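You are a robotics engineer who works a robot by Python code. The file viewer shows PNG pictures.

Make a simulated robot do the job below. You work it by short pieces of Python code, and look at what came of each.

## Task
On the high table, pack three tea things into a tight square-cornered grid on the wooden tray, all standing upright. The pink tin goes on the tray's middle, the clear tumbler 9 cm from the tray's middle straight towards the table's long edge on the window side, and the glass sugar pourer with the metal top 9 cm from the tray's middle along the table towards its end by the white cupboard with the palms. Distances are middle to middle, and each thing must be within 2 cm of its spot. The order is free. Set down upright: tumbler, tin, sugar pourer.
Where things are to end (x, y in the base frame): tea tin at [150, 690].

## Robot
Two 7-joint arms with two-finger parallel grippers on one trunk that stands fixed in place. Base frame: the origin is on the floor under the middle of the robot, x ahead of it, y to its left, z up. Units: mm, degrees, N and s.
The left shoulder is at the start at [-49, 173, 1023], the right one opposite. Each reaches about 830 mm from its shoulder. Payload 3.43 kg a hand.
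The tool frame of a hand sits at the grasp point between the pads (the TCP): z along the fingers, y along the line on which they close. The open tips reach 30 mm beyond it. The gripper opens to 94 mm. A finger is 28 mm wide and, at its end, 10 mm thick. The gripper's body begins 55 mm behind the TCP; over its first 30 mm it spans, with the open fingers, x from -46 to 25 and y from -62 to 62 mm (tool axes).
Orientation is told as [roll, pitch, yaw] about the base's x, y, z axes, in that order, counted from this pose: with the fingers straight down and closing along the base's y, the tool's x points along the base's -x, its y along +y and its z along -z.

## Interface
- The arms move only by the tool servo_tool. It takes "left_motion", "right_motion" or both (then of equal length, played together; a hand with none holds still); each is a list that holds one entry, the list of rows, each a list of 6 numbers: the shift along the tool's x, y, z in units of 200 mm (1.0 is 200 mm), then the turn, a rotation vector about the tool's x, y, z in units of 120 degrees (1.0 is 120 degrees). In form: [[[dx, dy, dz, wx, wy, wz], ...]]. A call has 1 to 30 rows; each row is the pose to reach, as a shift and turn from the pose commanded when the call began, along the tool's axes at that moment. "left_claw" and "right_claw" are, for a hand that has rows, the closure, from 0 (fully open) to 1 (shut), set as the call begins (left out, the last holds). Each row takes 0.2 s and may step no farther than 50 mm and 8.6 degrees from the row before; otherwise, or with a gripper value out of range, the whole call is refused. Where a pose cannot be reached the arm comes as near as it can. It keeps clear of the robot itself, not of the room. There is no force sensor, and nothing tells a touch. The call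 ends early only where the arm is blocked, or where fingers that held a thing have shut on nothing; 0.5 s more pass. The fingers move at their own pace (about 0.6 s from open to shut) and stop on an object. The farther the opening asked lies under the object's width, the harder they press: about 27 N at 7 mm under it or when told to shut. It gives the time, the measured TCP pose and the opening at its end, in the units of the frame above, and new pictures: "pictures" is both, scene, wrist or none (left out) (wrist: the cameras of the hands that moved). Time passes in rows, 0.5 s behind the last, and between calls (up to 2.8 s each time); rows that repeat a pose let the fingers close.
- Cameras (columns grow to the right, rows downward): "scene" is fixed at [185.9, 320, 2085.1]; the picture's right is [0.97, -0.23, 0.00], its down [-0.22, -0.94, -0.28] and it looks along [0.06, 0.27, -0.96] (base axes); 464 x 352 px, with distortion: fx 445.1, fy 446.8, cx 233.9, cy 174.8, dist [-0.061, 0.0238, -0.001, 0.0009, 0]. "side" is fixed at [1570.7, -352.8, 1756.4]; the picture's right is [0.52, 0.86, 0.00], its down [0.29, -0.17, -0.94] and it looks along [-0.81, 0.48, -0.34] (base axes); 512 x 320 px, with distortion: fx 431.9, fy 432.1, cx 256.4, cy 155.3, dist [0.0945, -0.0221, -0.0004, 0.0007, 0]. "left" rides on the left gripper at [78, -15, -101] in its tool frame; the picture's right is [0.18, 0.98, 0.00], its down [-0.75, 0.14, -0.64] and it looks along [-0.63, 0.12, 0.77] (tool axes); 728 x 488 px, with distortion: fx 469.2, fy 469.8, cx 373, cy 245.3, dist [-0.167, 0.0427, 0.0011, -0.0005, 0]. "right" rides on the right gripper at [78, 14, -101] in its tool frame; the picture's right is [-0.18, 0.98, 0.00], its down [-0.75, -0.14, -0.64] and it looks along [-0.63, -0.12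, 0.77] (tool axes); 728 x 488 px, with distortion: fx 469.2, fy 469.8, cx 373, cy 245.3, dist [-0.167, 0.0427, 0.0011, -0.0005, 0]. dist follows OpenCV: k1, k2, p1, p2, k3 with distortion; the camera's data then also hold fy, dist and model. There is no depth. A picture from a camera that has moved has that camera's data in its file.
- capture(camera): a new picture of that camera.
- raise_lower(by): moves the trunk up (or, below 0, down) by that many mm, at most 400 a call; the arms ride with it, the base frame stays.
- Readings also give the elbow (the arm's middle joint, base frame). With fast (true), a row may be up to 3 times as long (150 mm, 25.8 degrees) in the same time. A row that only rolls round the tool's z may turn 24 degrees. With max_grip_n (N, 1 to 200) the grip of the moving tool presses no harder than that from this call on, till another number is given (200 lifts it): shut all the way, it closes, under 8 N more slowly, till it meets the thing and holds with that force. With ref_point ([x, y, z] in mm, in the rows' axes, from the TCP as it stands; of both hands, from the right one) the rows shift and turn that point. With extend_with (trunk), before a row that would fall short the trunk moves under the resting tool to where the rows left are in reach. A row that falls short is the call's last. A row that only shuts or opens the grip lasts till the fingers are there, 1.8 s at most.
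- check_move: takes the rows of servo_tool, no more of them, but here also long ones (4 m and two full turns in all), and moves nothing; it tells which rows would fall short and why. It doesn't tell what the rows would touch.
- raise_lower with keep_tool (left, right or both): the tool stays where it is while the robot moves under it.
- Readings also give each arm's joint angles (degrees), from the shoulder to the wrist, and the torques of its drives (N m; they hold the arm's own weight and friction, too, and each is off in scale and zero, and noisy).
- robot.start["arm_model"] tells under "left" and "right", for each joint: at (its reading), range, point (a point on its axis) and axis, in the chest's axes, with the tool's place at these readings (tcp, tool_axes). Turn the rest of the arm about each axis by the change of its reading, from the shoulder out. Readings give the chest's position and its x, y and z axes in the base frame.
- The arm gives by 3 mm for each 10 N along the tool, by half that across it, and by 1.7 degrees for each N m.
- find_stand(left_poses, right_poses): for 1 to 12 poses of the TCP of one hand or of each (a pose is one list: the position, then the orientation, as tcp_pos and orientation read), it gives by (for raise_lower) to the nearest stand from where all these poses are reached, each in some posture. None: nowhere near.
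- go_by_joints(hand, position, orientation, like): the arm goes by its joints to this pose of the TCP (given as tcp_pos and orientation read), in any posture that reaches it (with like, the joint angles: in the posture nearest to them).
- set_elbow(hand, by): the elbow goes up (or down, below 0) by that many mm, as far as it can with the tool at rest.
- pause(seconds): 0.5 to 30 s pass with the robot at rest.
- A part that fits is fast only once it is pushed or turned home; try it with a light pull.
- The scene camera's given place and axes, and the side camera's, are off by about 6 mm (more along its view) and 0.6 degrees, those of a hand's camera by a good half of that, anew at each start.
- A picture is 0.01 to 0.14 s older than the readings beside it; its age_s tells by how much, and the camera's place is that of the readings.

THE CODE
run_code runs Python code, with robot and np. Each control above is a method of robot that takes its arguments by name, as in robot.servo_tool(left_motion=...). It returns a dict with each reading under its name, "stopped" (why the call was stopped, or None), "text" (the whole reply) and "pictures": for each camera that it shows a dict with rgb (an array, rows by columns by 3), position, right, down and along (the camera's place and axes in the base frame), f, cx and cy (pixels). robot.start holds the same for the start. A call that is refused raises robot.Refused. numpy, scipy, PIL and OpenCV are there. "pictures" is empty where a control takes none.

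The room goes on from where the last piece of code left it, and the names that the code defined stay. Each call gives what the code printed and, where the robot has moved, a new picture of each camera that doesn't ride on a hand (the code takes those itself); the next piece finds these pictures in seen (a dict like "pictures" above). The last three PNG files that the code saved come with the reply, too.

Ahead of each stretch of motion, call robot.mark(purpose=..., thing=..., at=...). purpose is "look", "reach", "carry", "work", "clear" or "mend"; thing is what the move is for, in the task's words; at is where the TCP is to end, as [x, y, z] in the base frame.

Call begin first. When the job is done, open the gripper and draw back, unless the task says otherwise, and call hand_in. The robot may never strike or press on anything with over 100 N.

Request:
begin()

```text
The code runs in /workdir/runs/start0.
time: 0.0
left_tcp_pos: [246.5, 267.5, 1278.7]
left_orientation: [0.0, -0.1, 0.1]
left_gripper_width: 94.0
left_joint angles: [54.5, -12.5, 53.6, 67.4, -10.5, 111.9, -6.8]
left_joint torques: [-2.12, -7.42, 1.09, -4.84, -0.1, 0.12, -0.02]
left_elbow: [-13.6, 229.2, 1343.0]
right_tcp_pos: [294.0, 38.8, 1242.1]
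right_orientation: [0.1, -0.1, -0.1]
right_gripper_width: 94.2
right_joint angles: [-65.7, 27.5, -26.7, 53.4, -8.3, 109.0, 37.3]
right_joint torques: [-3.49, -8.87, 2.08, -5.22, 0.01, 0.17, 0.13]
right_elbow: [76.6, -122.0, 1317.3]
trunk travel left (down, up): [-298.0, 37.0]
chest position: [-78.0, 0.8, 1026.4]
chest axes: [[0.9922, 0.0, -0.125], [0.0, 1.0, 0.0], [0.125, 0.0, 0.9922]]
at 0 s; pictures: scene, side
```

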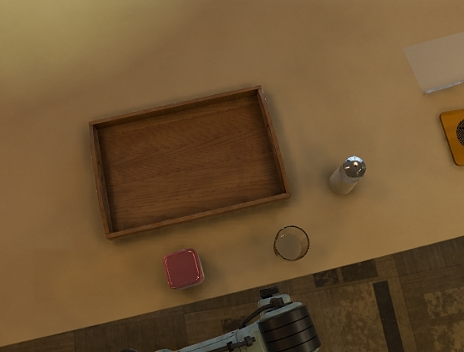

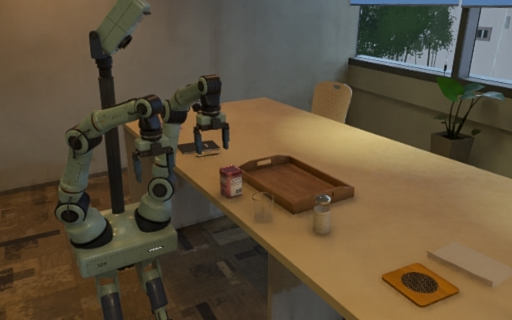

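```python
from PIL import Image
import cv2
S=robot.start
print({k:v for k,v in S.items() if k not in('pictures',)})
for k,p in S['pictures'].items():
    print(k,{a:b for a,b in p.items() if a!='rgb'})
P={}
for c in ['scene','side','left','right']:
    r=robot.capture(camera=c)
    P[c]=r['pictures'][c]
    print(c,{a:b for a,b in P[c].items() if a!='rgb'})
def save(p,name,s=3,box=None):
    im=Image.fromarray(p['rgb'] if isinstance(p,dict) else p)
    if box: im=im.crop(box)
    im.resize((int(im.width*s),int(im.height*s)),Image.BICUBIC).save(name)
save(P['scene'],'scene.png');save(P['side'],'side.png');save(P['left'],'left.png',2)
```

```text
{'stopped': None, 'text': 'time: 0.0\nleft_tcp_pos: [246.5, 267.5, 1278.7]\nleft_orientation: [0.0, -0.1, 0.1]\nleft_gripper_width: 94.0\nleft_joint angles: [54.5, -12.5, 53.6, 67.4, -10.5, 111.9, -6.8]\nleft_joint torques: [-2.12, -7.42, 1.09, -4.84, -0.1, 0.12, -0.02]\nleft_elbow: [-13.6, 229.2, 1343.0]\nright_tcp_pos: [294.0, 38.8, 1242.1]\nright_orientation: [0.1, -0.1, -0.1]\nright_gripper_width: 94.2\nright_joint angles: [-65.7, 27.5, -26.7, 53.4, -8.3, 109.0, 37.3]\nright_joint torques: [-3.49, -8.87, 2.08, -5.22, 0.01, 0.17, 0.13]\nright_elbow: [76.6, -122.0, 1317.3]\ntrunk travel left (down, up): [-298.0, 37.0]\nchest position: [-78.0, 0.8, 1026.4]\nchest axes: [[0.9922, 0.0, -0.125], [0.0, 1.0, 0.0], [0.125, 0.0, 0.9922]]', 'time': 0.0, 'left_tcp_pos': [246.5, 267.5, 1278.7], 'left_orientation': [0.0, -0.1, 0.1], 'left_gripper_width': 94.0, 'left_joint angles': [54.5, -12.5, 53.6, 67.4, -10.5, 111.9, -6.8], 'left_joint torques': [-2.12, -7.42, 1.09, -4.84, -0.1, 0.12, -0.02], 'left_elbow': [-13.6, 229.2, 1343.0], 'right_tcp_pos': [294.0, 38.8, 1242.1], 'right_orientation': [0.1, -0.1, -0.1], 'right_gripper_width': 94.2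, 'right_joint angles': [-65.7, 27.5, -26.7, 53.4, -8.3, 109.0, 37.3], 'right_joint torques': [-3.49, -8.87, 2.08, -5.22, 0.01, 0.17, 0.13], 'right_elbow': [76.6, -122.0, 1317.3], 'trunk travel left (down, up)': [-298.0, 37.0], 'chest position': [-78.0, 0.8, 1026.4], 'chest axes': [[0.9922, 0.0, -0.125], [0.0, 1.0, 0.0], [0.125, 0.0, 0.9922]], 'arm_model': {'left': {'at': [54.49, -12.53, 53.57, 67.41, -10.47, 111.9, -6.76], 'range': [[-129.0, 129.0], [-84.0, 118.0], [-147.0, 147.0], [2.0, 147.0], [-164.0, 164.0], [-115.0, 115.0], [-172.0, 172.0]], 'point': [[30.0, 119.2, -148.5], [30.0, 173.4, 0.0], [17.8, 189.8, 94.6], [24.6, 229.6, 319.4], [89.5, 244.9, 396.1], [265.0, 267.1, 494.4], [273.8, 267.1, 424.9]], 'axis': [[0.0, 0.3429, 0.9394], [-0.814, 0.5457, -0.1992], [0.126, -0.1689, -0.9776], [-0.0272, 0.9844, -0.1736], [-0.8672, -0.1096, -0.4858], [-0.1171, 0.993, -0.015], [-0.1256, 0.0002, 0.9921]], 'slides': [False, False, False, False, False, False, False], 'tcp': [290.7, 267.1, 291.0], 'tool_axes': [[-0.9921, -0.0003, -0.1256], [-0.0002, 1.0, -0.0002], [0.1256, -0.0002, -0.9921]]}, 'right': {'at': [-65.69, 27.54, -26.72, 53.44, -8.34, 109.01, 37.31], 'range': [[-129.0, 129.0], [-84.0, 118.0], [-147.0, 147.0], [2.0, 147.0], [-164.0, 164.0], [-115.0, 115.0], [-172.0, 172.0]], 'point': [[30.0, -119.2, -148.5], [30.0, -173.4, 0.0], [48.4, -164.6, 94.5], [117.5, -120.9, 307.9], [174.4, -77.3, 379.9], [317.0, 38.7, 464.6], [325.8, 38.7, 395.1]], 'axis': [[0.0, 0.3429, -0.9394], [-0.9114, 0.3867, 0.1411], [0.1903, 0.0918, 0.9774], [-0.6499, 0.758, 0.0554], [0.7044, 0.5734, 0.4183], [-0.6017, 0.795, -0.0767], [0.1266, 0.0001, -0.992]], 'slides': [False, False, False, False, False, False, False], 'tcp': [342.9, 38.7, 261.2], 'tool_axes': [[-0.992, -0.0006, -0.1266], [-0.0006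, 1.0, 0.0], [0.1266, 0.0001, -0.992]]}}}
scene {'position': array([ 185.9,  320. , 2085.1]), 'right': array([ 0.9735, -0.2289,  0.    ]), 'down': array([-0.2199, -0.9354, -0.2769]), 'along': array([ 0.0634,  0.2696, -0.9609]), 'f': 445.1, 'cx': 233.9, 'cy': 174.8, 'fy': 446.8, 'dist': array([-0.061 ,  0.0238, -0.001 ,  0.0009,  0.    ]), 'model': 'radial', 'age_s': 0.119}
right {'position': array([ 216.9,   51.6, 1343.6]), 'right': array([1.820e-01, 9.833e-01, 2.000e-04]), 'down': array([ 0.753 , -0.1395,  0.6431]), 'along': array([ 0.6324, -0.1168, -0.7658]), 'f': 469.2, 'cx': 373.0, 'cy': 245.3, 'fy': 469.8, 'dist': array([-0.167 ,  0.0427,  0.0011, -0.0005,  0.    ]), 'model': 'radial', 'age_s': 0.097}
left {'position': array([ 168.7,  251.3, 1380.3]), 'right': array([-0.1831,  0.9831, -0.001 ]), 'down': array([0.7535, 0.141 , 0.6422]), 'along': array([ 0.6314,  0.1168, -0.7666]), 'f': 469.2, 'cx': 373.0, 'cy': 245.3, 'fy': 469.8, 'dist': array([-0.167 ,  0.0427,  0.0011, -0.0005,  0.    ]), 'model': 'radial', 'age_s': 0.1}
side {'position': array([1570.7, -352.8, 1756.4]), 'right': array([0.5154, 0.857 , 0.    ]), 'down': array([ 0.2908, -0.1749, -0.9407]), 'along': array([-0.8061,  0.4848, -0.3393]), 'f': 431.9, 'cx': 256.4, 'cy': 155.3, 'fy': 432.1, 'dist': array([ 0.0945, -0.0221, -0.0004,  0.0007,  0.    ]), 'model': 'radial', 'age_s': 0.114}
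scene {'position': array([ 185.9,  320. , 2085.1]), 'right': array([ 0.9735, -0.2289,  0.    ]), 'down': array([-0.2199, -0.9354, -0.2769]), 'along': array([ 0.0634,  0.2696, -0.9609]), 'f': 445.1, 'cx': 233.9, 'cy': 174.8, 'fy': 446.8, 'dist': array([-0.061 ,  0.0238, -0.001 ,  0.0009,  0.    ]), 'model': 'radial', 'age_s': 0.119}
side {'position': array([1570.7, -352.8, 1756.4]), 'right': array([0.5154, 0.857 , 0.    ]), 'down': array([ 0.2908, -0.1749, -0.9407]), 'along': array([-0.8061,  0.4848, -0.3393]), 'f': 431.9, 'cx': 256.4, 'cy': 155.3, 'fy': 432.1, 'dist': array([ 0.0945, -0.0221, -0.0004,  0.0007,  0.    ]), 'model': 'radial', 'age_s': 0.114}
left {'position': array([ 168.7,  251.3, 1380.3]), 'right': array([-0.1831,  0.9831, -0.001 ]), 'down': array([0.7535, 0.141 , 0.6422]), 'along': array([ 0.6314,  0.1168, -0.7666]), 'f': 469.2, 'cx': 373.0, 'cy': 245.3, 'fy': 469.8, 'dist': array([-0.167 ,  0.0427,  0.0011, -0.0005,  0.    ]), 'model': 'radial', 'age_s': 0.1}
right {'position': array([ 216.9,   51.6, 1343.6]), 'right': array([1.820e-01, 9.833e-01, 2.000e-04]), 'down': array([ 0.753 , -0.1395,  0.6431]), 'along': array([ 0.6324, -0.1168, -0.7658]), 'f': 469.2, 'cx': 373.0, 'cy': 245.3, 'fy': 469.8, 'dist': array([-0.167 ,  0.0427,  0.0011, -0.0005,  0.    ]), 'model': 'radial', 'age_s': 0.097}
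at 0 s; pictures: scene.png, side.png, left.png
```

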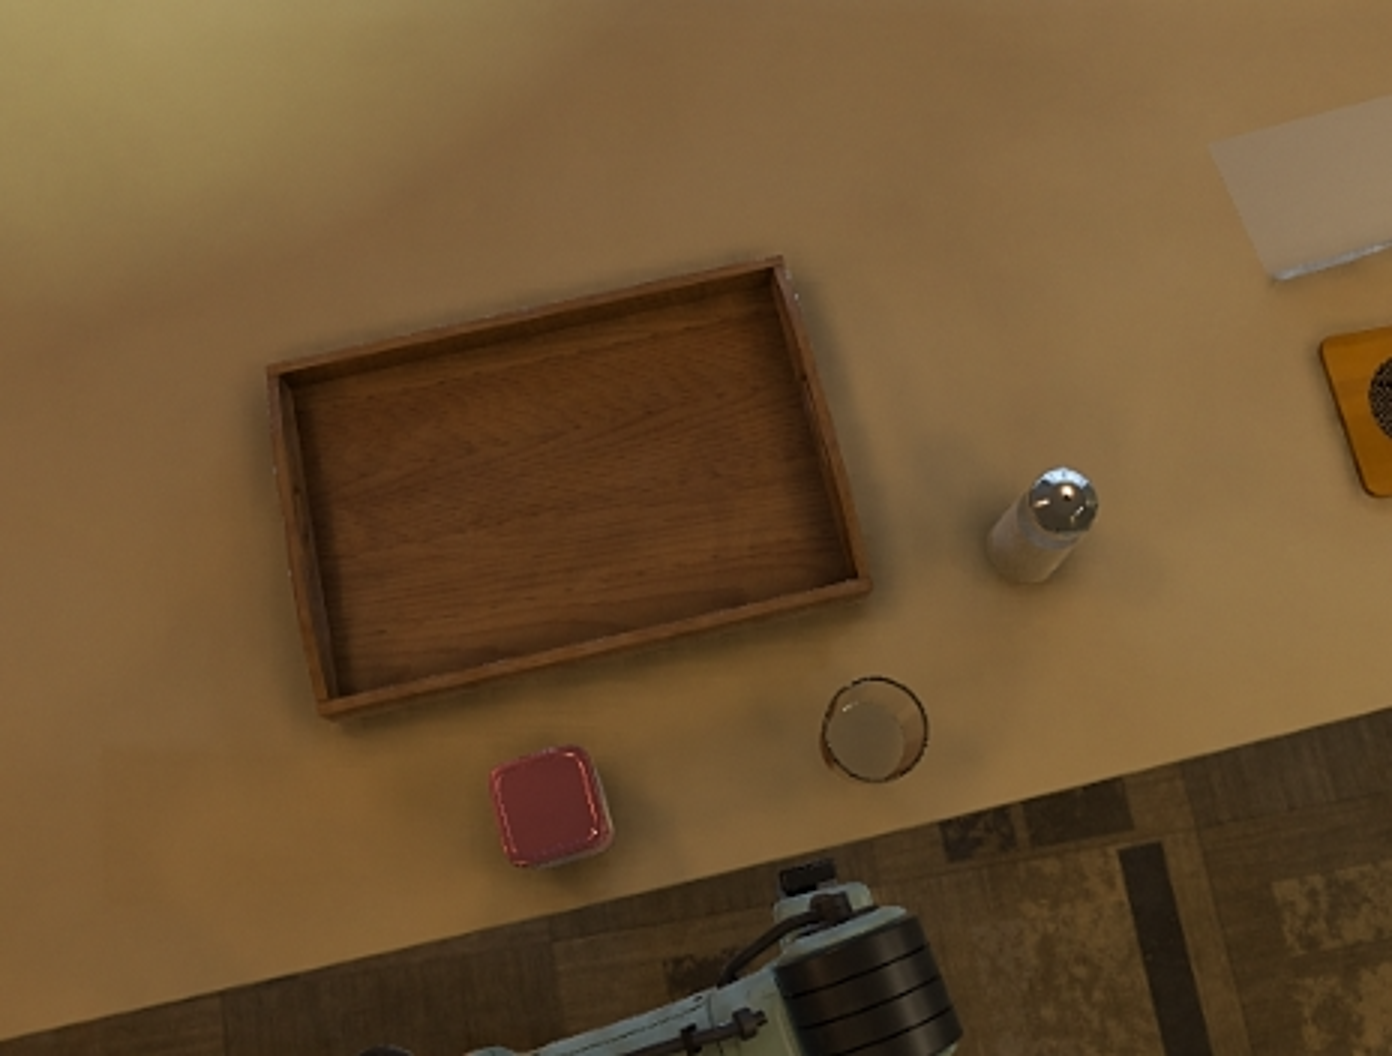

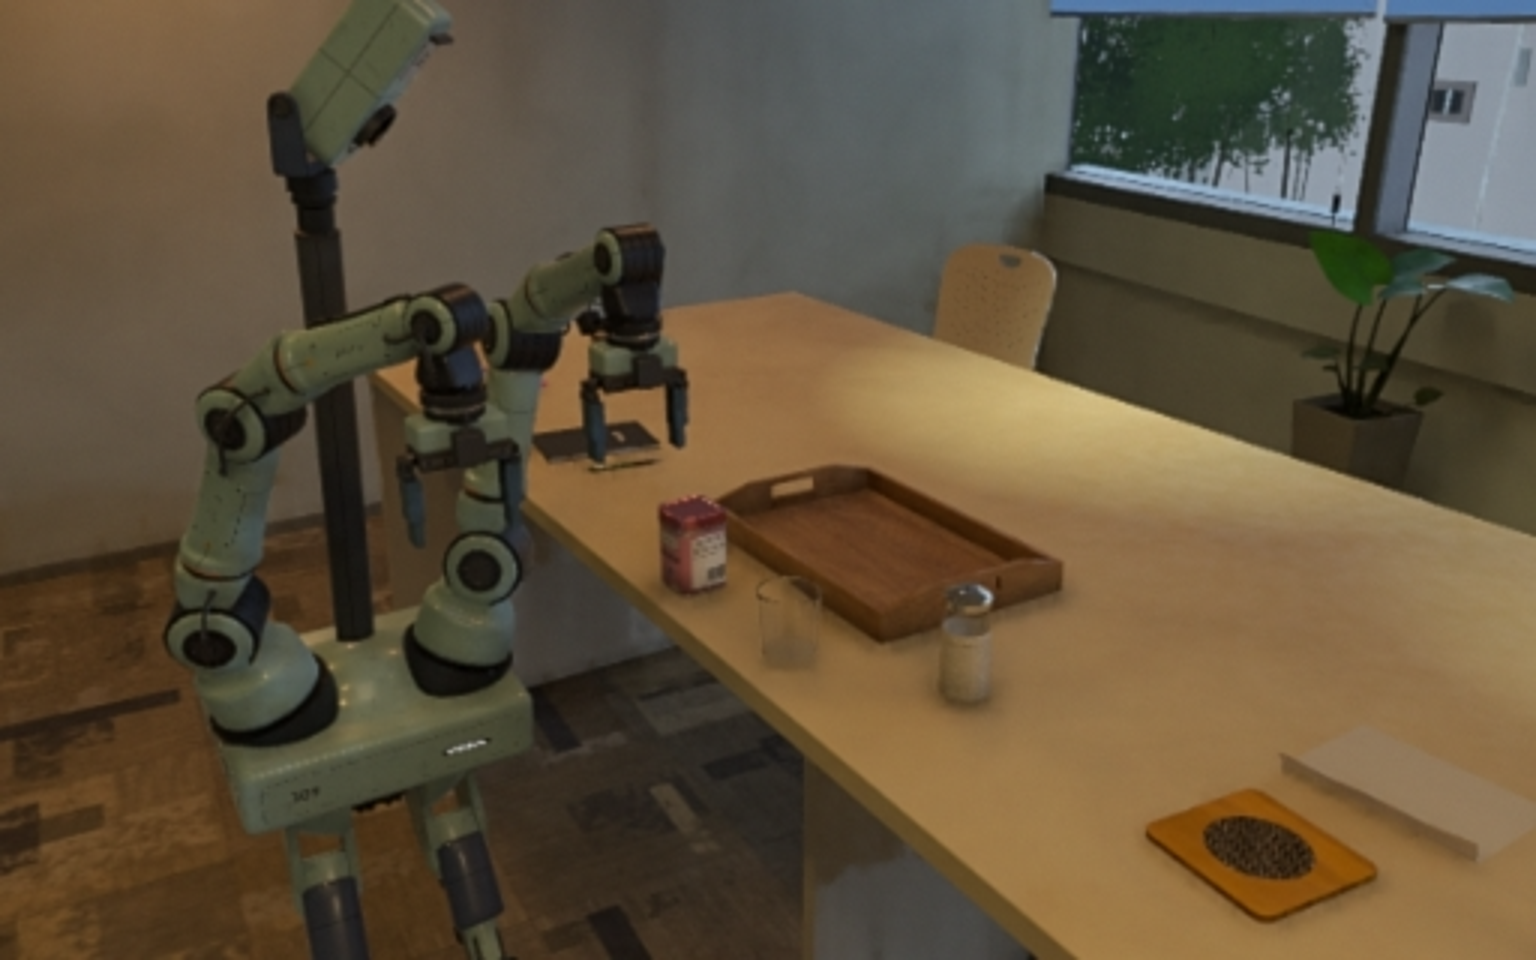

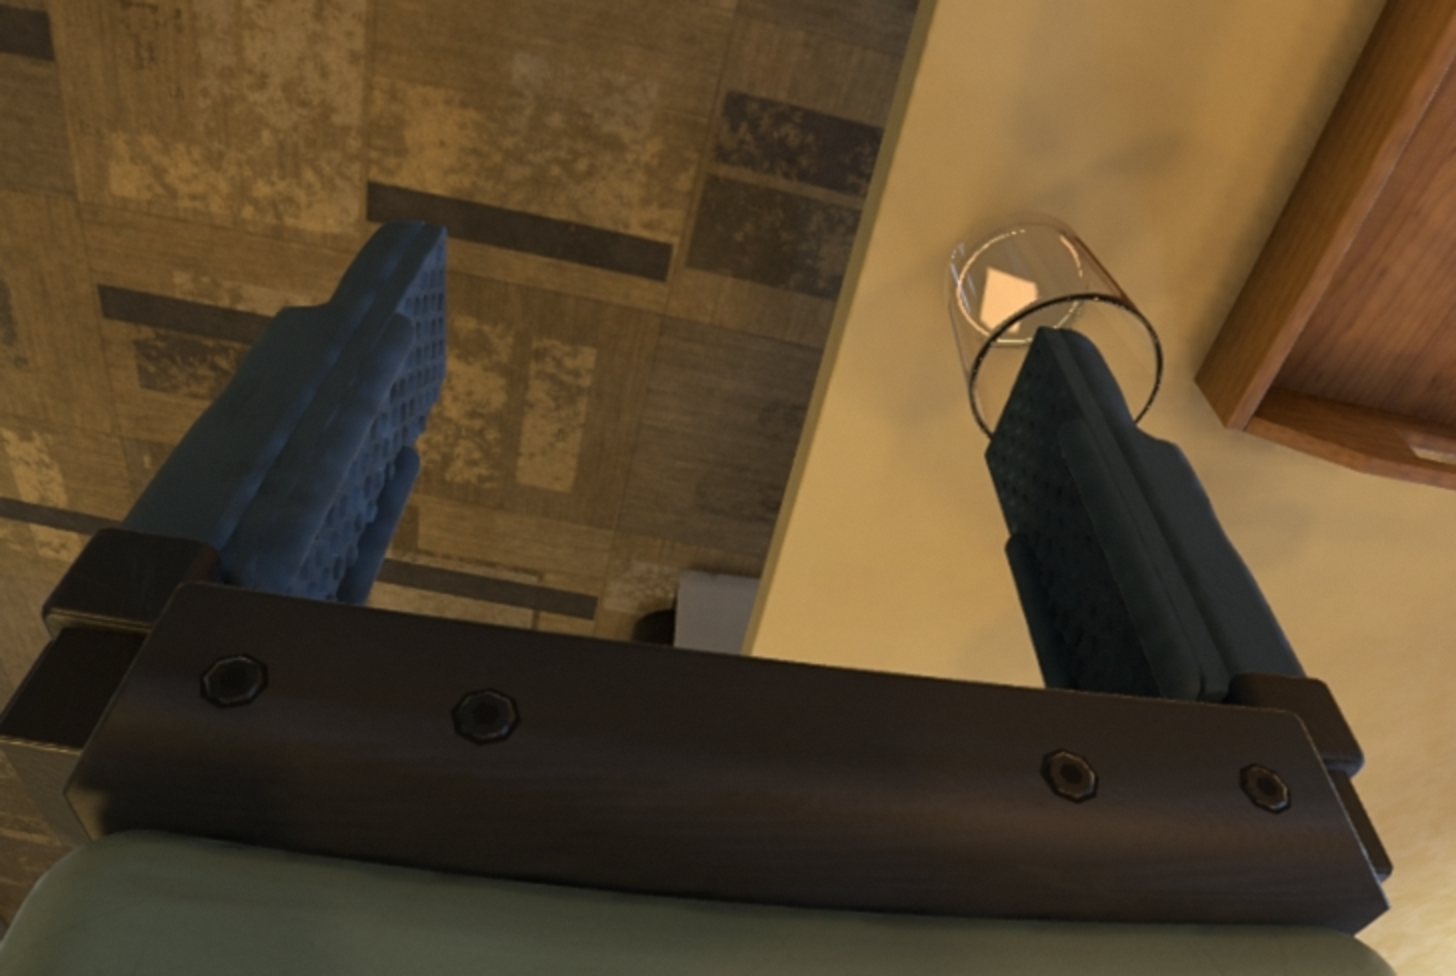

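```python
save(P['right'],'right.png',2)
save(P['side'],'side_c.png',8,(205,145,365,245))
save(P['scene'],'scene_c.png',6,(150,140,380,300))
```

```text
at 0 s; pictures: right.png, side_c.png, scene_c.png
```

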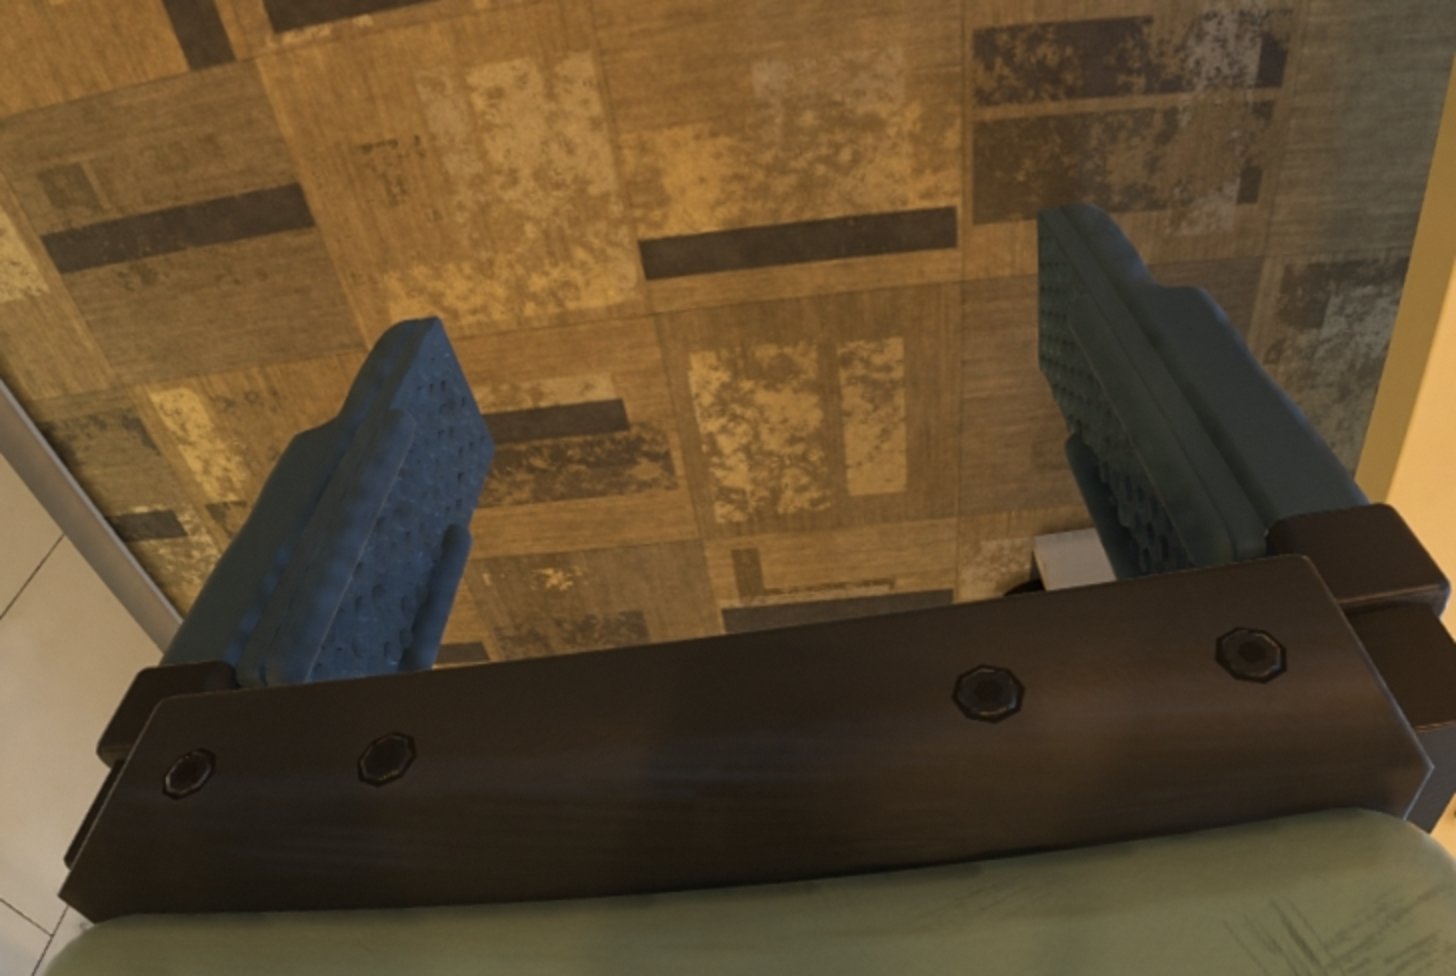

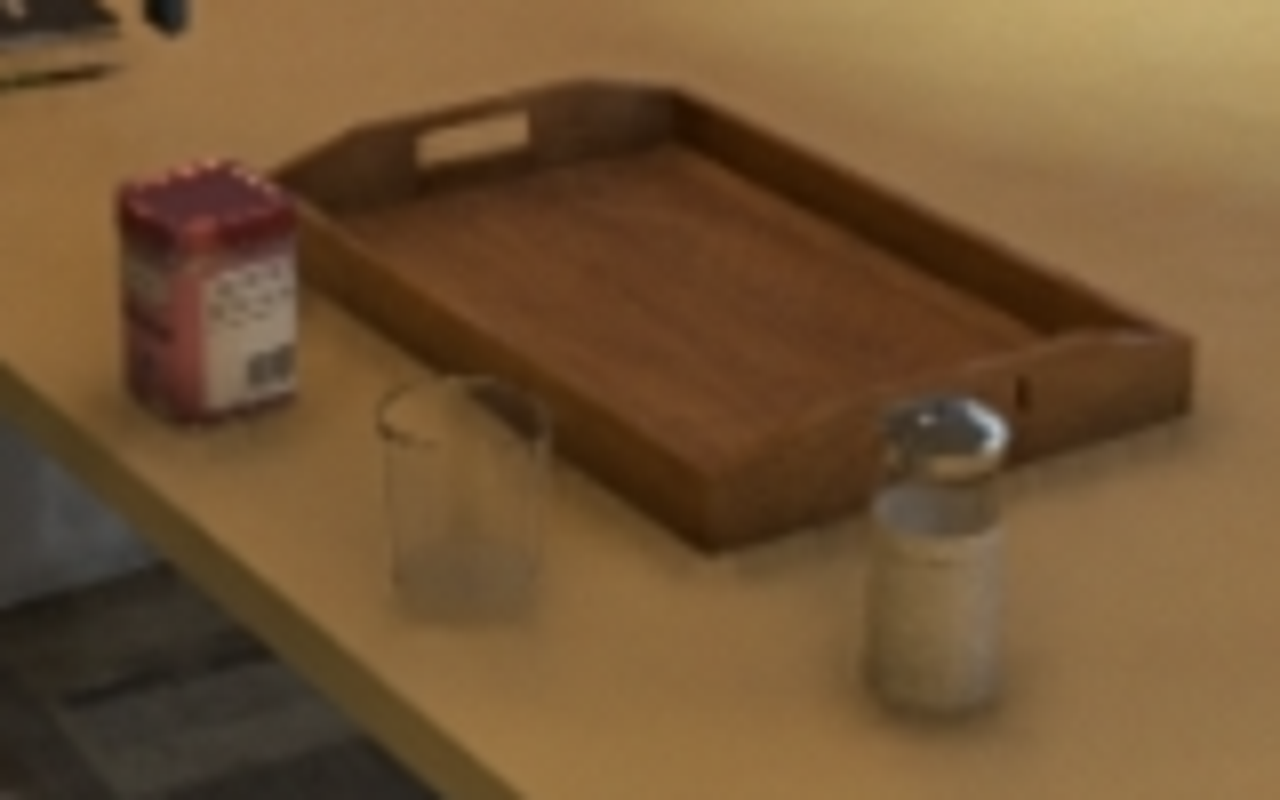

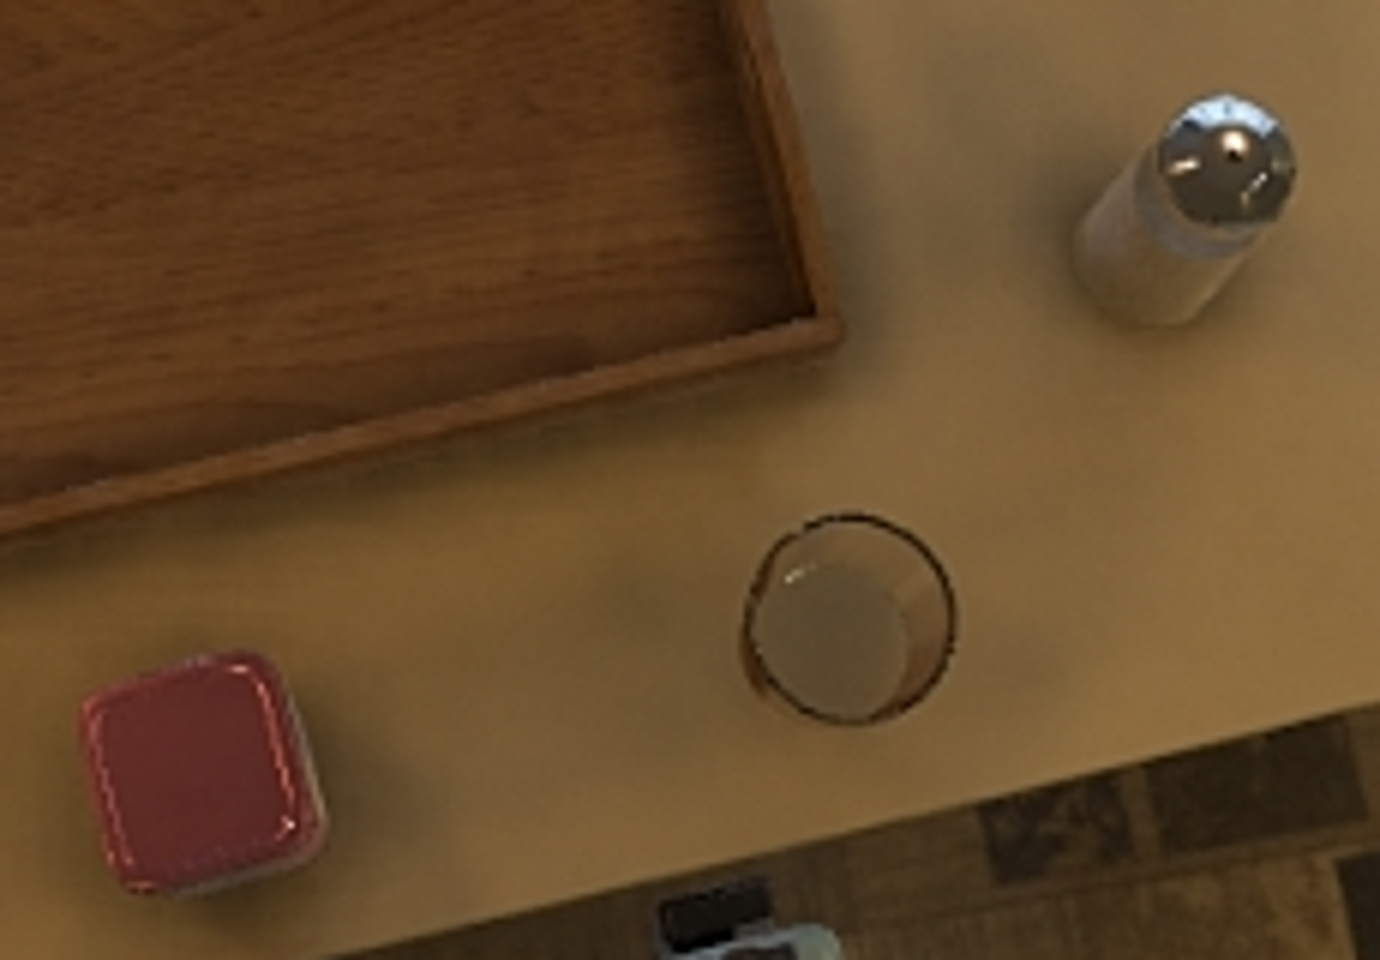

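```python
def Kd(p):
    return np.array([[p['f'],0,p['cx']],[0,p['fy'],p['cy']],[0,0,1.]]),np.array(p['dist'],float)
def Rc(p): return np.array([p['right'],p['down'],p['along']],float)
def ray(p,uv):
    K,d=Kd(p)
    n=cv2.undistortPointsIter(np.array([[uv]],float),K,d,None,None,(3,50,1e-9))[0,0]
    v=Rc(p).T@np.array([n[0],n[1],1]); return np.array(p['position'],float),v/np.linalg.norm(v)
def onz(p,uv,z):
    o,v=ray(p,uv); return o+v*(z-o[2])/v[2]
def proj(p,X):
    K,d=Kd(p); X=np.atleast_2d(np.array(X,float))
    c=(X-p['position'])@Rc(p).T
    return cv2.projectPoints(c,np.zeros(3),np.zeros(3),K,d)[0][:,0]
def tri(*obs):
    A=np.zeros((3,3));b=np.zeros(3);rs=[ray(p,uv) for p,uv in obs]
    for o,v in rs:
        M=np.eye(3)-np.outer(v,v);A+=M;b+=M@o
    X=np.linalg.solve(A,b)
    return X.round(1),[round(float(np.linalg.norm(np.cross(X-o,v))),1) for o,v in rs]
def c(u,v,s,box=(0,0)): return ((u+.5)/s-.5+box[0],(v+.5)/s-.5+box[1])
sc=lambda u,v:(P['scene'],c(u,v,6,(150,140)))
s3=lambda u,v:(P['scene'],c(u,v,3))
sd=lambda u,v:(P['side'],c(u,v,8,(205,145)))
d3=lambda u,v:(P['side'],c(u,v,3))
lf=lambda u,v:(P['left'],c(u,v,2))
np.set_printoptions(suppress=True,precision=1)
print('tin top',tri(sc(195,772),sd(207,195)))
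print('tumbler rim',tri(sc(853,619),sd(464,413),lf(1067,378)))
print('tumbler rim',tri(sc(853,619),sd(464,413)))
print('tumbler bottom',tri(sc(825,640),sd(465,590)),tri(sc(825,640),sd(465,590),lf(1018,275)))
print('pourer top',tri(sc(1233,152),sd(945,412)))
print('pourer bot',tri(sc(1146,255),sd(932,680)))
print('tray near+x top',tri(s3(871,586),sd(710,482)),tri(s3(871,586),sd(710,482),lf(1228,428)))
print('tray near+x bottom',tri(sd(710,553),lf(1196,381)))
print('tray far+x top',tri(s3(782,256),sd(1194,338)))
print('tray far-x top',tri(s3(267,366),sd(675,86)))
print('tray far-x floor',tri(s3(295,390),sd(675,143)))
print('coaster',tri(s3(1322,340),d3(1147,830)))
print('paper',tri(s3(1272,277),d3(1282,755)),tri(s3(1210,146),d3(1370,727)))
for z in (1040,1050,1060):
    print(z,[onz(*s3(u,v),z) for u,v in [(3,1040),(700,877),(1390,709)]],[onz(*d3(u,v),z) for u,v in [(1075,958),(700,632),(373,372),(797,292),(1530,537)]])
```

```text
tin top (array([  91. ,  414.6, 1096.6]), [2.5, 2.5])
tumbler rim (array([ 342.2,  414.7, 1072.9]), [3.7, 2.0, 2.2])
tumbler rim (array([ 342.5,  415.5, 1074.2]), [2.7, 2.7])
tumbler bottom (array([342.8, 417.7, 982.6]), [3.8, 3.8]) (array([342.7, 416.6, 981.8]), [4.9, 2.9, 2.4])
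pourer top (array([ 523.2,  548.2, 1116.4]), [3.2, 3.2])
pourer bot (array([521. , 547.2, 983.8]), [0.1, 0.1])
tray near+x top (array([ 376.2,  533. , 1023.9]), [3.6, 3.6]) (array([ 377.5,  531.7, 1024.4]), [4.4, 3.3, 2.2])
tray near+x bottom (array([377.6, 527.9, 986.5]), [1.2, 1.2])
tray far+x top (array([ 377.3,  835. , 1030.3]), [2.8, 2.8])
tray far-x top (array([ -79.1,  835.2, 1027.3]), [5.8, 5.8])
tray far-x floor (array([-65.2, 824.2, 995.4]), [4.0, 4.0])
coaster (array([809.8, 618.8, 971.9]), [59.1, 59.1])
paper (array([813.4, 734.3, 996.4]), [0.2, 0.2]) (array([811. , 881.6, 984.3]), [0.6, 0.6])
1040 [array([-347.8,  343.6, 1040. ]), array([ 189.3,  343.8, 1040. ]), array([ 751.9,  340.6, 1040. ])] [array([ 969.6,  288.8, 1040. ]), array([ 326.5,  296.9, 1040. ]), array([-1029.6,   273.5,  1040. ]), array([-1241.4,  1419.6,  1040. ]), array([ 654.5, 1422.6, 1040. ])]
1050 [array([-342.6,  343.4, 1050. ]), array([ 189.3,  343.5, 1050. ]), array([ 746.4,  340.4, 1050. ])] [array([ 978. ,  279.9, 1050. ]), array([ 343.9,  287.8, 1050. ]), array([-993.3,  264.8, 1050. ]), array([-1202.2,  1394.8,  1050. ]), array([ 667.3, 1397.8, 1050. ])]
1060 [array([-337.5,  343.2, 1060. ]), array([ 189.3,  343.3, 1060. ]), array([ 741. ,  340.2, 1060. ])] [array([ 986.4,  270.9, 1060. ]), array([ 361.3,  278.8, 1060. ]), array([-957.,  256., 1060.]), array([-1162.9,  1370.1,  1060. ]), array([ 680.1, 1373. , 1060. ])]
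at 0 s; pictures: none, as the robot has not moved
```

```python
from scipy.spatial.transform import Rotation as Rot, Slerp
from scipy.optimize import least_squares
R0=np.diag([-1.,1,-1])
def R_of(o): return Rot.from_euler('xyz',o,degrees=True).as_matrix()@R0
def o_of(R): return Rot.from_matrix(R@R0.T).as_euler('xyz',degrees=True)
def circ(pts):
    pts=np.array(pts)[:,:2]
    r=least_squares(lambda q:np.linalg.norm(pts-q[:2],axis=1)-q[2],[*pts.mean(0),30]);return r.x,np.abs(r.fun).max()
for z in (1070,1075,1080):
  print('rim left',z,circ([onz(*lf(u,v),z) for u,v in [(990,437),(975,405),(977,365),(1000,330),(1040,304),(1090,296),(1130,308),(1155,335),(1161,370),(1150,405),(1137,421)]]))
  print('rim scene',circ([onz(*sc(u,v),z) for u,v in [(852,516),(953,615),(850,722),(750,620),(780,548),(925,548),(925,692),(778,690)]]))
print('bottom left',circ([onz(*lf(u,v),986) for u,v in [(946,275),(955,240),(985,217),(1025,210),(1062,222)]]))
print('tin edges',[onz(*sc(u,v),1095) for u,v in [(82,745),(106,850),(160,890),(280,855),(303,795),(277,690),(220,654),(110,687)]])
print('pourer cap',circ([onz(*sc(u,v),1105) for u,v in [(1228,94),(1297,162),(1228,228),(1159,162)]]))
print('pourer bottom',circ([onz(*sc(u,v),990) for u,v in [(1077,250),(1095,300),(1150,327),(1195,310)]]))
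for t in (15,20,25,30,35):
  for yaw in (70,90):
    print(t,yaw,robot.find_stand(left_poses=[[150,778,1060,0,-t,yaw],[150,778,1120,0,-t,yaw],[342,415,1050,0,-t,yaw]])['text'])
```

```text
rim left 1070 (array([344.5, 414.7,  38.9]), np.float64(0.8224314810613507))
rim scene (array([344.2, 418.5,  38.8]), np.float64(0.8902575475506112))
rim left 1075 (array([341.6, 412.1,  38.3]), np.float64(0.8091792820359629))
rim scene (array([343.4, 418. ,  38.6]), np.float64(0.8858724743119808))
rim left 1080 (array([338.8, 409.5,  37.7]), np.float64(0.795927082598574))
rim scene (array([342.6, 417.6,  38.4]), np.float64(0.8814874011328371))
bottom left (array([339. , 408.6,  31.6]), np.float64(1.0313358130460273))
tin edges [array([  53.5,  435.9, 1095. ]), array([  54.9,  397. , 1095. ]), array([  71.2,  378.8, 1095. ]), array([ 116.1,  381.1, 1095. ]), array([ 128.7,  400. , 1095. ]), array([ 127.4,  439.3, 1095. ]), array([ 109.6,  456.9, 1095. ]), array([  67.6,  454.3, 1095. ])]
pourer cap (array([526.1, 551. ,  26.9]), np.float64(0.09896787103481586))
pourer bottom (array([519. , 544.5,  29.7]), np.float64(0.23839987270892138))
15 70 by: None
15 90 by: None
20 70 by: None
20 90 by: None
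25 70 by: None
25 90 by: None
30 70 by: None
30 90 by: None
35 70 by: 0.0
35 90 by: 0.0
at 0 s; pictures: scene, side
```

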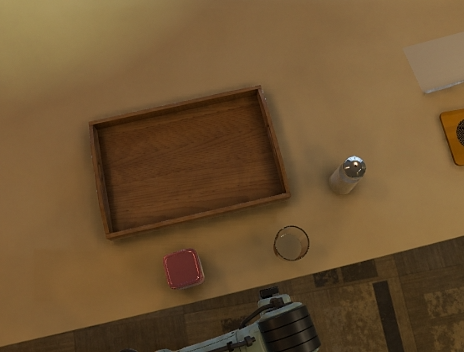

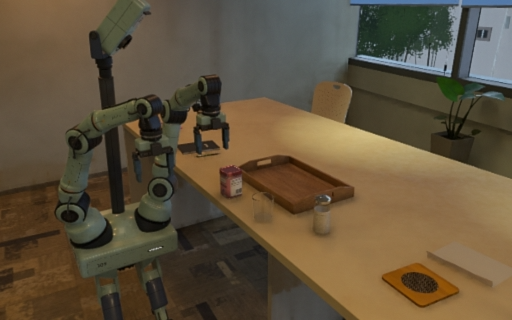

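```python
AM=S['arm_model']['left']
q_at=np.array(AM['at']);PT=np.array(AM['point']);AX=np.array(AM['axis']);RG=np.array(AM['range'])
AX=AX/np.linalg.norm(AX,axis=1)[:,None]
CH=(np.array(S['chest position']),np.array(S['chest axes']).T)
def fk(q,ch=None):
    cp,cR=ch or CH
    R=np.eye(3);t=np.zeros(3);pts=[]
    for i in range(7):
        pts.append(R@PT[i]+t)
        Ri=Rot.from_rotvec(AX[i]*np.radians(q[i]-q_at[i])).as_matrix()
        t=R@(PT[i]-Ri@PT[i])+t;R=R@Ri
    p=R@np.array(AM['tcp'])+t
    return cR@p+cp,cR@R@np.array(AM['tool_axes']).T,np.array(pts)@cR.T+cp
print(fk(q_at))
def ik(p,R,q0,w=0.02,ch=None,up=0):
    def f(q):
        a,B,pts=fk(q,ch)
        return np.r_[a-p,200*Rot.from_matrix(B@R.T).as_rotvec(),w*(q-q0),up*(1400-pts[3,2])]
    r=least_squares(f,np.clip(q0,RG[:,0]+.1,RG[:,1]-.1),bounds=(RG[:,0],RG[:,1]))
    return r.x,np.linalg.norm(r.fun[:6])
print(R_of([0,-35,90]))
for nm,p,o in [('tg',[342,415,1050],[0,-35,40]),('tg',[342,415,1050],[0,-35,0]),('tp',[150,778,1060],[0,-35,75]),('tp',[150,778,1060],[0,-35,90]),('tp',[150,778,1060],[0,-40,75]),('tp',[150,778,1060],[0,-45,75]),('tp',[150,778,1060],[0,-30,75]),
   ('ng',[91,417,1070],[0,-20,90]),('ng',[91,417,1150],[0,-20,90]),('np',[150,688,1080],[0,-20,90]),('np',[150,688,1120],[0,-20,90]),('np',[150,688,1080],[0,-15,90]),
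   ('pg',[522,548,1080],[0,-35,35]),('pg',[522,548,1080],[0,-45,35]),('pp',[240,688,1090],[0,-35,40])]:
    q,e=ik(np.array(p),R_of(o),q_at,up=.01)
    pts=fk(q)[2]
    print(nm,p,o,q,round(e,1),'elbow',pts[3],'wrist',pts[5])
```

```text
(array([ 246.8,  267.9, 1278.8]), array([[-1., -0.,  0.],
       [-0.,  1., -0.],
       [-0., -0., -1.]]), array([[ -66.8,  120. ,  875.3],
       [ -48.2,  174.2, 1022.7],
       [ -48.5,  190.6, 1118. ],
       [ -13.7,  230.4, 1340.2],
       [  60.3,  245.7, 1408.2],
       [ 246.7,  267.9, 1483.8],
       [ 246.8,  267.9, 1413.8]]))
[[-0.  -1.   0. ]
 [-0.8  0.   0.6]
 [-0.6  0.  -0.8]]
tg [342, 415, 1050] [0, -35, 40] [ 83.  -17.1  54.9 114.8 -15.5  25.6  23.2] 0.0 elbow [  11.5  208.2 1339.6] wrist [ 252.   339.4 1218. ]
tg [342, 415, 1050] [0, -35, 0] [ 59.7  -9.3  25.  110.3  23.2  34.7 -55.2] 0.0 elbow [  -6.4  261.7 1332.2] wrist [ 224.5  415.  1218. ]
tp [150, 778, 1060] [0, -35, 75] [ 85.1  16.   21.4  66.6 -14.7  42.7  12.3] 0.0 elbow [   5.1  389.3 1259.5] wrist [ 119.6  664.4 1228. ]
tp [150, 778, 1060] [0, -35, 90] [ 77.5  17.3  17.2  63.9 -28.4  48.3  36.5] 0.0 elbow [  19.2  392.  1253.4] wrist [ 150.   660.4 1228. ]
tp [150, 778, 1060] [0, -40, 75] [ 85.2  13.2  20.2  73.2 -15.3  33.7  13.9] 0.0 elbow [   4.1  377.7 1269.8] wrist [ 115.9  650.7 1217.1]
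tp [150, 778, 1060] [0, -45, 75] [ 84.3  11.   18.1  79.1 -17.1  25.   16.6] 0.0 elbow [   4.4  368.  1277.4] wrist [ 112.5  638.  1205. ]
tp [150, 778, 1060] [0, -30, 75] [ 84.2  19.5  22.2  58.9 -14.9  52.1  11.1] 0.0 elbow [   7.5  402.8 1245.9] wrist [ 123.5  679.  1237.6]
ng [91, 417, 1070] [0, -20, 90] [ 77.6 -42.   18.3 130.1  -1.   51.6  30.8] 0.0 elbow [ -39.1   86.8 1334.9] wrist [  91.   346.9 1262.7]
ng [91, 417, 1150] [0, -20, 90] [ 74.1 -43.   14.8 116.   -3.1  67.3  30.6] 0.0 elbow [ -53.9   84.7 1334.4] wrist [  91.   346.9 1342.7]
np [150, 688, 1080] [0, -20, 90] [ 81.8   8.2  22.7  70.9 -17.4  63.2  32. ] 0.0 elbow [  10.   353.3 1286.7] wrist [ 150.   617.9 1272.7]
np [150, 688, 1120] [0, -20, 90] [ 81.7   8.4  23.7  63.  -17.3  70.9  30.5] 0.0 elbow [  10.7  353.9 1286.2] wrist [ 150.   617.9 1312.7]
np [150, 688, 1080] [0, -15, 90] [ 81.2  11.7  22.6  64.3 -15.6  70.7  30. ] 0.0 elbow [  12.3  368.8 1275. ] wrist [ 150.   635.  1278.1]
pg [522, 548, 1080] [0, -35, 35] [ 31.4  34.2  19.9  39.5 -36.3  59.7  14.4] 0.1 elbow [ 159.9  351.7 1197. ] wrist [ 425.7  480.5 1248. ]
pg [522, 548, 1080] [0, -45, 35] [ 35.3  25.9  20.   59.4 -42.7  40.1  24.8] 0.0 elbow [ 125.6  352.1 1230.8] wrist [ 403.3  464.8 1225. ]
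pp [240, 688, 1090] [0, -35, 40] [ 88.5   7.8  30.4  75.    8.   45.2 -28.1] 0.0 elbow [   5.4  351.7 1288.8] wrist [ 150.   612.4 1258. ]
at 0 s; pictures: none, as the robot has not moved
```

```python
from scipy.ndimage import gaussian_filter1d
cmd=[np.array(S['left_tcp_pos'],float),R_of([0,0,0])]
def plan(wps,v=40,w=7.0,blend=25,acc=14,vend=None):
    ps=[cmd[0]]+[np.array(p,float) for p,o in wps]; Rs=[cmd[1]]+[R_of(o) for p,o in wps]
    L=[max(np.linalg.norm(ps[i+1]-ps[i]),np.degrees(Rot.from_matrix(Rs[i+1]@Rs[i].T).magnitude())*v/w,1e-3) for i in range(len(wps))]
    s=np.r_[0,np.cumsum(L)];N=int(s[-1]*2)+2;g=np.linspace(0,s[-1],N)
    X=np.c_[np.array([np.interp(g,s,np.array(ps)[:,k]) for k in range(3)]).T,(Rot.from_matrix(cmd[1]).inv()*Slerp(s,Rot.from_matrix(Rs))(g)).as_rotvec()]
    if len(wps)>1 and blend:
        E=np.r_[2*X[0]-X[:0:-1],X,2*X[-1]-X[-2::-1]]
        X=gaussian_filter1d(E,blend*2,axis=0,mode='nearest')[N-1:2*N-1]
    dec=vend or acc
    vel=np.minimum(v,np.minimum(np.sqrt(2*acc*(g+.2)),np.sqrt(2*dec*(s[-1]-g+.2))))
    t=np.r_[0,np.cumsum(np.diff(g)/((vel[1:]+vel[:-1])/2))]
    n=max(1,int(np.ceil(t[-1])));gs=np.interp(np.linspace(0,t[-1],n+1)[1:],t,g)
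    Y=np.array([np.interp(gs,g,X[:,k]) for k in range(6)]).T
    rows=np.c_[(Y[:,:3]-cmd[0])@cmd[1]/200,np.degrees(Y[:,3:])/120]
    return rows.tolist(),Y[:,:3],(ps[-1],Rs[-1])
def show(r): print({k:r.get(k) for k in ['stopped','time','left_tcp_pos','left_orientation','left_gripper_width','left_joint angles','left_joint torques','left_elbow','chest position']})
def go(wps,claw=None,pictures='wrist',kw={},**k):
    global last
    rows,path,end=plan(wps,**k)
    a=dict(left_motion=[rows],**kw)
    if pictures:a['pictures']=pictures
    if claw is not None:a['left_claw']=claw
    last=robot.servo_tool(**a);cmd[0],cmd[1]=end;show(last)
    if last['stopped']:print(last['text'])
    return last
oT=[0,-38,40];gT=np.array([342,414,1052.]);pre=gT-85*R_of(oT)[:,2]
rows,path,_=plan([(pre,oT)]);print(path)
ck=robot.check_move(left_motion=[rows]);print(ck['text'])
robot.mark(purpose='reach',thing='clear tumbler',at=gT.tolist())
r=go([(pre,oT)],claw=0)
W1=r['pictures']['left'];save(W1,'left.png',2)
```

```text
[[ 248.   270.5 1274.4]
 [ 251.7  278.  1263.8]
 [ 257.5  290.  1246.9]
 [ 264.2  303.6 1227.7]
 [ 270.9  317.1 1208.5]
 [ 277.5  330.7 1189.2]
 [ 284.2  344.3 1170. ]
 [ 290.9  357.9 1150.8]
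 [ 296.7  369.8 1133.9]
 [ 300.4  377.3 1123.3]
 [ 301.9  380.4 1119. ]]
every row is in reach
{'stopped': None, 'time': 2.6, 'left_tcp_pos': [302.3, 380.1, 1119.3], 'left_orientation': [-0.3, -38.0, 40.0], 'left_gripper_width': 94.0, 'left_joint angles': [65.0, -30.0, 37.0, 117.6, -5.1, 33.2, 14.5], 'left_joint torques': [-1.77, -5.66, -0.74, -6.26, -0.08, -0.7, 0.02], 'left_elbow': [-45.3, 147.6, 1347.4], 'chest position': [-77.8, 0.8, 1026.7]}
at 3 s; pictures: scene, side, left.png
```

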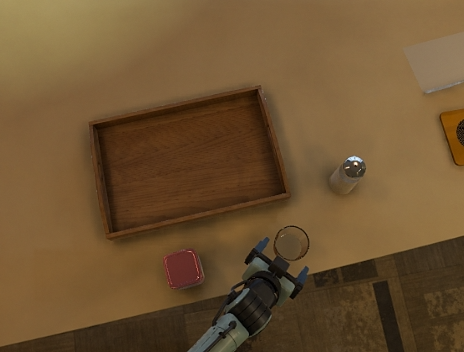

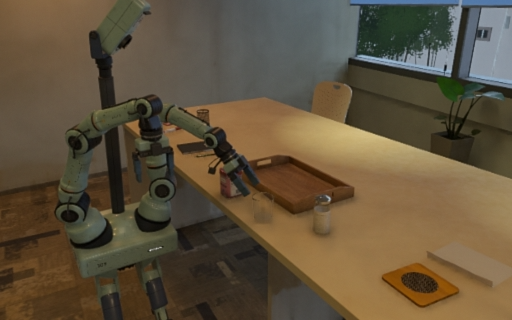

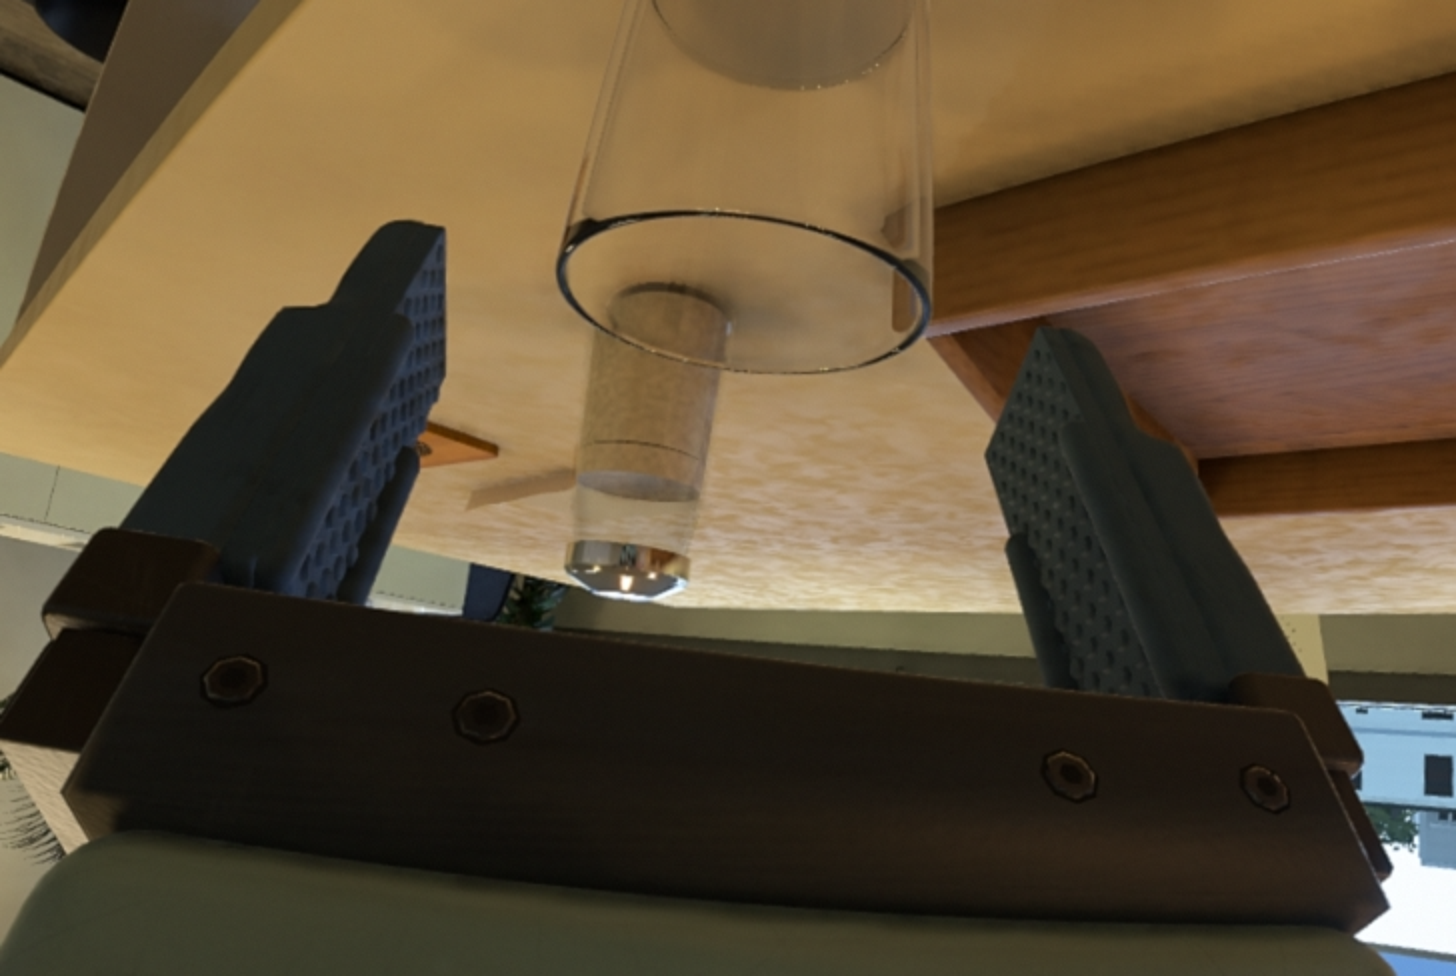

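```python
w1=lambda u,v:(W1,c(u,v,2))
print('cupboard dir',ray(*w1(50,500))[1].round(2).tolist())
rimA=[lf(u,v) for u,v in [(990,437),(975,405),(977,365),(1000,330),(1040,304),(1090,296),(1130,308),(1155,335),(1161,370),(1150,405),(1137,421)]]
rimB=[w1(u,v) for u,v in [(560,270),(580,236),(630,217),(700,212),(780,221),(850,241),(905,271),(927,308),(905,346),(860,366),(790,372),(720,366),(650,349),(590,316)]]
for z in (1068,1070,1072,1074,1076):
    print(z,circ([onz(*a,z) for a in rimA]),circ([onz(*a,z) for a in rimB]))
Rm=R_of(r['left_orientation']);pm=np.array(r['left_tcp_pos'])
for uv in [(444,227),(1040,327),(444,380),(986,455)]:
    o,v=ray(*w1(*uv));o=Rm.T@(o-pm);v=Rm.T@v
    print(uv,o,o+v*(30-o[2])/v[2])
print('pourer top',tri(sc(1233,152),sd(945,412),w1(627,597)))
print('cap',tri(sc(1228,162),w1(628,572)), tri(sd(945,440),w1(628,572)))
for a,b in [((565,565),(689,581)),((577,473),(700,490)),((585,410),(715,420)),((603,318),(732,328))]:
    o,v1=ray(*w1(*a));_,v2=ray(*w1(*b));vm=v1+v2;vm/=np.linalg.norm(vm)
    d=np.linalg.norm(np.array([522,546])-o[:2])/np.linalg.norm(vm[:2]);print('width',d*np.linalg.norm(v1-v2),o+d*vm)
print('tray corner',tri(lf(1228,428),w1(893,328)),tri(lf(1196,381),w1(885,217)))
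print('tray bottom edge',[onz(*w1(u,v),985) for u,v in [(940,208),(1200,132),(1450,75)]],[onz(*lf(u,v),985) for u,v in [(1196,381),(1385,3)]])
```

```text
cupboard dir [0.99, 0.13, -0.09]
1068 (array([345.6, 415.8,  39.2]), np.float64(0.8277323611389846)) (array([350.9, 422.8,  39.9]), np.float64(0.9044455463001242))
1070 (array([344.5, 414.7,  38.9]), np.float64(0.8224314810613507)) (array([347.7, 419.6,  39. ]), np.float64(0.882651677668548))
1072 (array([343.3, 413.7,  38.7]), np.float64(0.8171306017066868)) (array([344.4, 416.3,  38. ]), np.float64(0.8608578089585492))
1074 (array([342.2, 412.6,  38.4]), np.float64(0.8118297220947568)) (array([341.2, 413.1,  37.1]), np.float64(0.8390639399669055))
1076 (array([341.1, 411.6,  38.2]), np.float64(0.8065288421754531)) (array([338. , 409.9,  36.1]), np.float64(0.8172700712285774))
(444, 227) [  78.   -15.3 -101.1] [ 13.2 -49.8  30. ]
(1040, 327) [  78.   -15.3 -101.1] [13.2 45.1 30. ]
(444, 380) [  78.   -15.3 -101.1] [-14.9 -49.9  30. ]
(986, 455) [  78.   -15.3 -101.1] [-13.5  45.1  30. ]
pourer top (array([ 523.2,  548.4, 1115.1]), [3.5, 3.1, 1.2])
cap (array([ 527.1,  550.5, 1102.8]), [0.6, 0.6]) (array([ 522.7,  545.7, 1103. ]), [0.6, 0.6])
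width 52.84430469643797 [ 522.4  545.5 1104.1]
width 53.54075690993425 [ 522.9  545.  1064.1]
width 57.203208541621244 [ 522.4  545.5 1033.7]
width 58.37430092026058 [521.4 546.7 989.6]
tray corner (array([ 379.8,  526.1, 1027.1]), [3.0, 3.0]) (array([381.1, 522.8, 987.5]), [5.6, 5.6])
tray bottom edge [array([368.7, 527. , 985. ]), array([281.4, 524. , 985. ]), array([217.8, 526.4, 985. ])] [array([377.8, 527.6, 985. ]), array([183.3, 525.3, 985. ])]
at 3 s; pictures: none, as the robot has not moved
```

```python
def grip(claw,n=None,pictures='wrist'):
    global last
    a=dict(left_motion=[[[0]*6]],left_claw=claw)
    if n:a['max_grip_n']=n
    if pictures:a['pictures']=pictures
    last=robot.servo_tool(**a);show(last);return last
gT=np.array([342.8,416.8,1050.])
robot.mark(purpose='reach',thing='clear tumbler',at=gT.tolist())
go([(gT,oT)],v=30,acc=10,pictures=None)
r=grip(1,20)
W2=r['pictures']['left'];save(W2,'left.png',2)
```

```text
{'stopped': None, 'time': 4.4, 'left_tcp_pos': [343.3, 415.7, 1052.1], 'left_orientation': [-0.3, -38.0, 40.0], 'left_gripper_width': 94.0, 'left_joint angles': [83.9, -18.4, 54.7, 116.8, -14.8, 20.9, 22.7], 'left_joint torques': [-2.03, -5.33, 0.13, -6.13, -0.25, -0.53, 0.03], 'left_elbow': [9.4, 201.7, 1339.8], 'chest position': [-77.9, 0.8, 1026.7]}
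{'stopped': None, 'time': 5.6, 'left_tcp_pos': [343.2, 416.1, 1052.1], 'left_orientation': [-0.6, -37.9, 40.2], 'left_gripper_width': 83.6, 'left_joint angles': [83.6, -18.3, 54.4, 116.8, -14.6, 20.9, 22.6], 'left_joint torques': [-2.58, -6.0, 0.33, -5.96, -0.17, -0.64, -0.04], 'left_elbow': [11.6, 200.9, 1342.4], 'chest position': [-77.9, 0.9, 1026.7]}
at 6 s; pictures: scene, side, left.png
```

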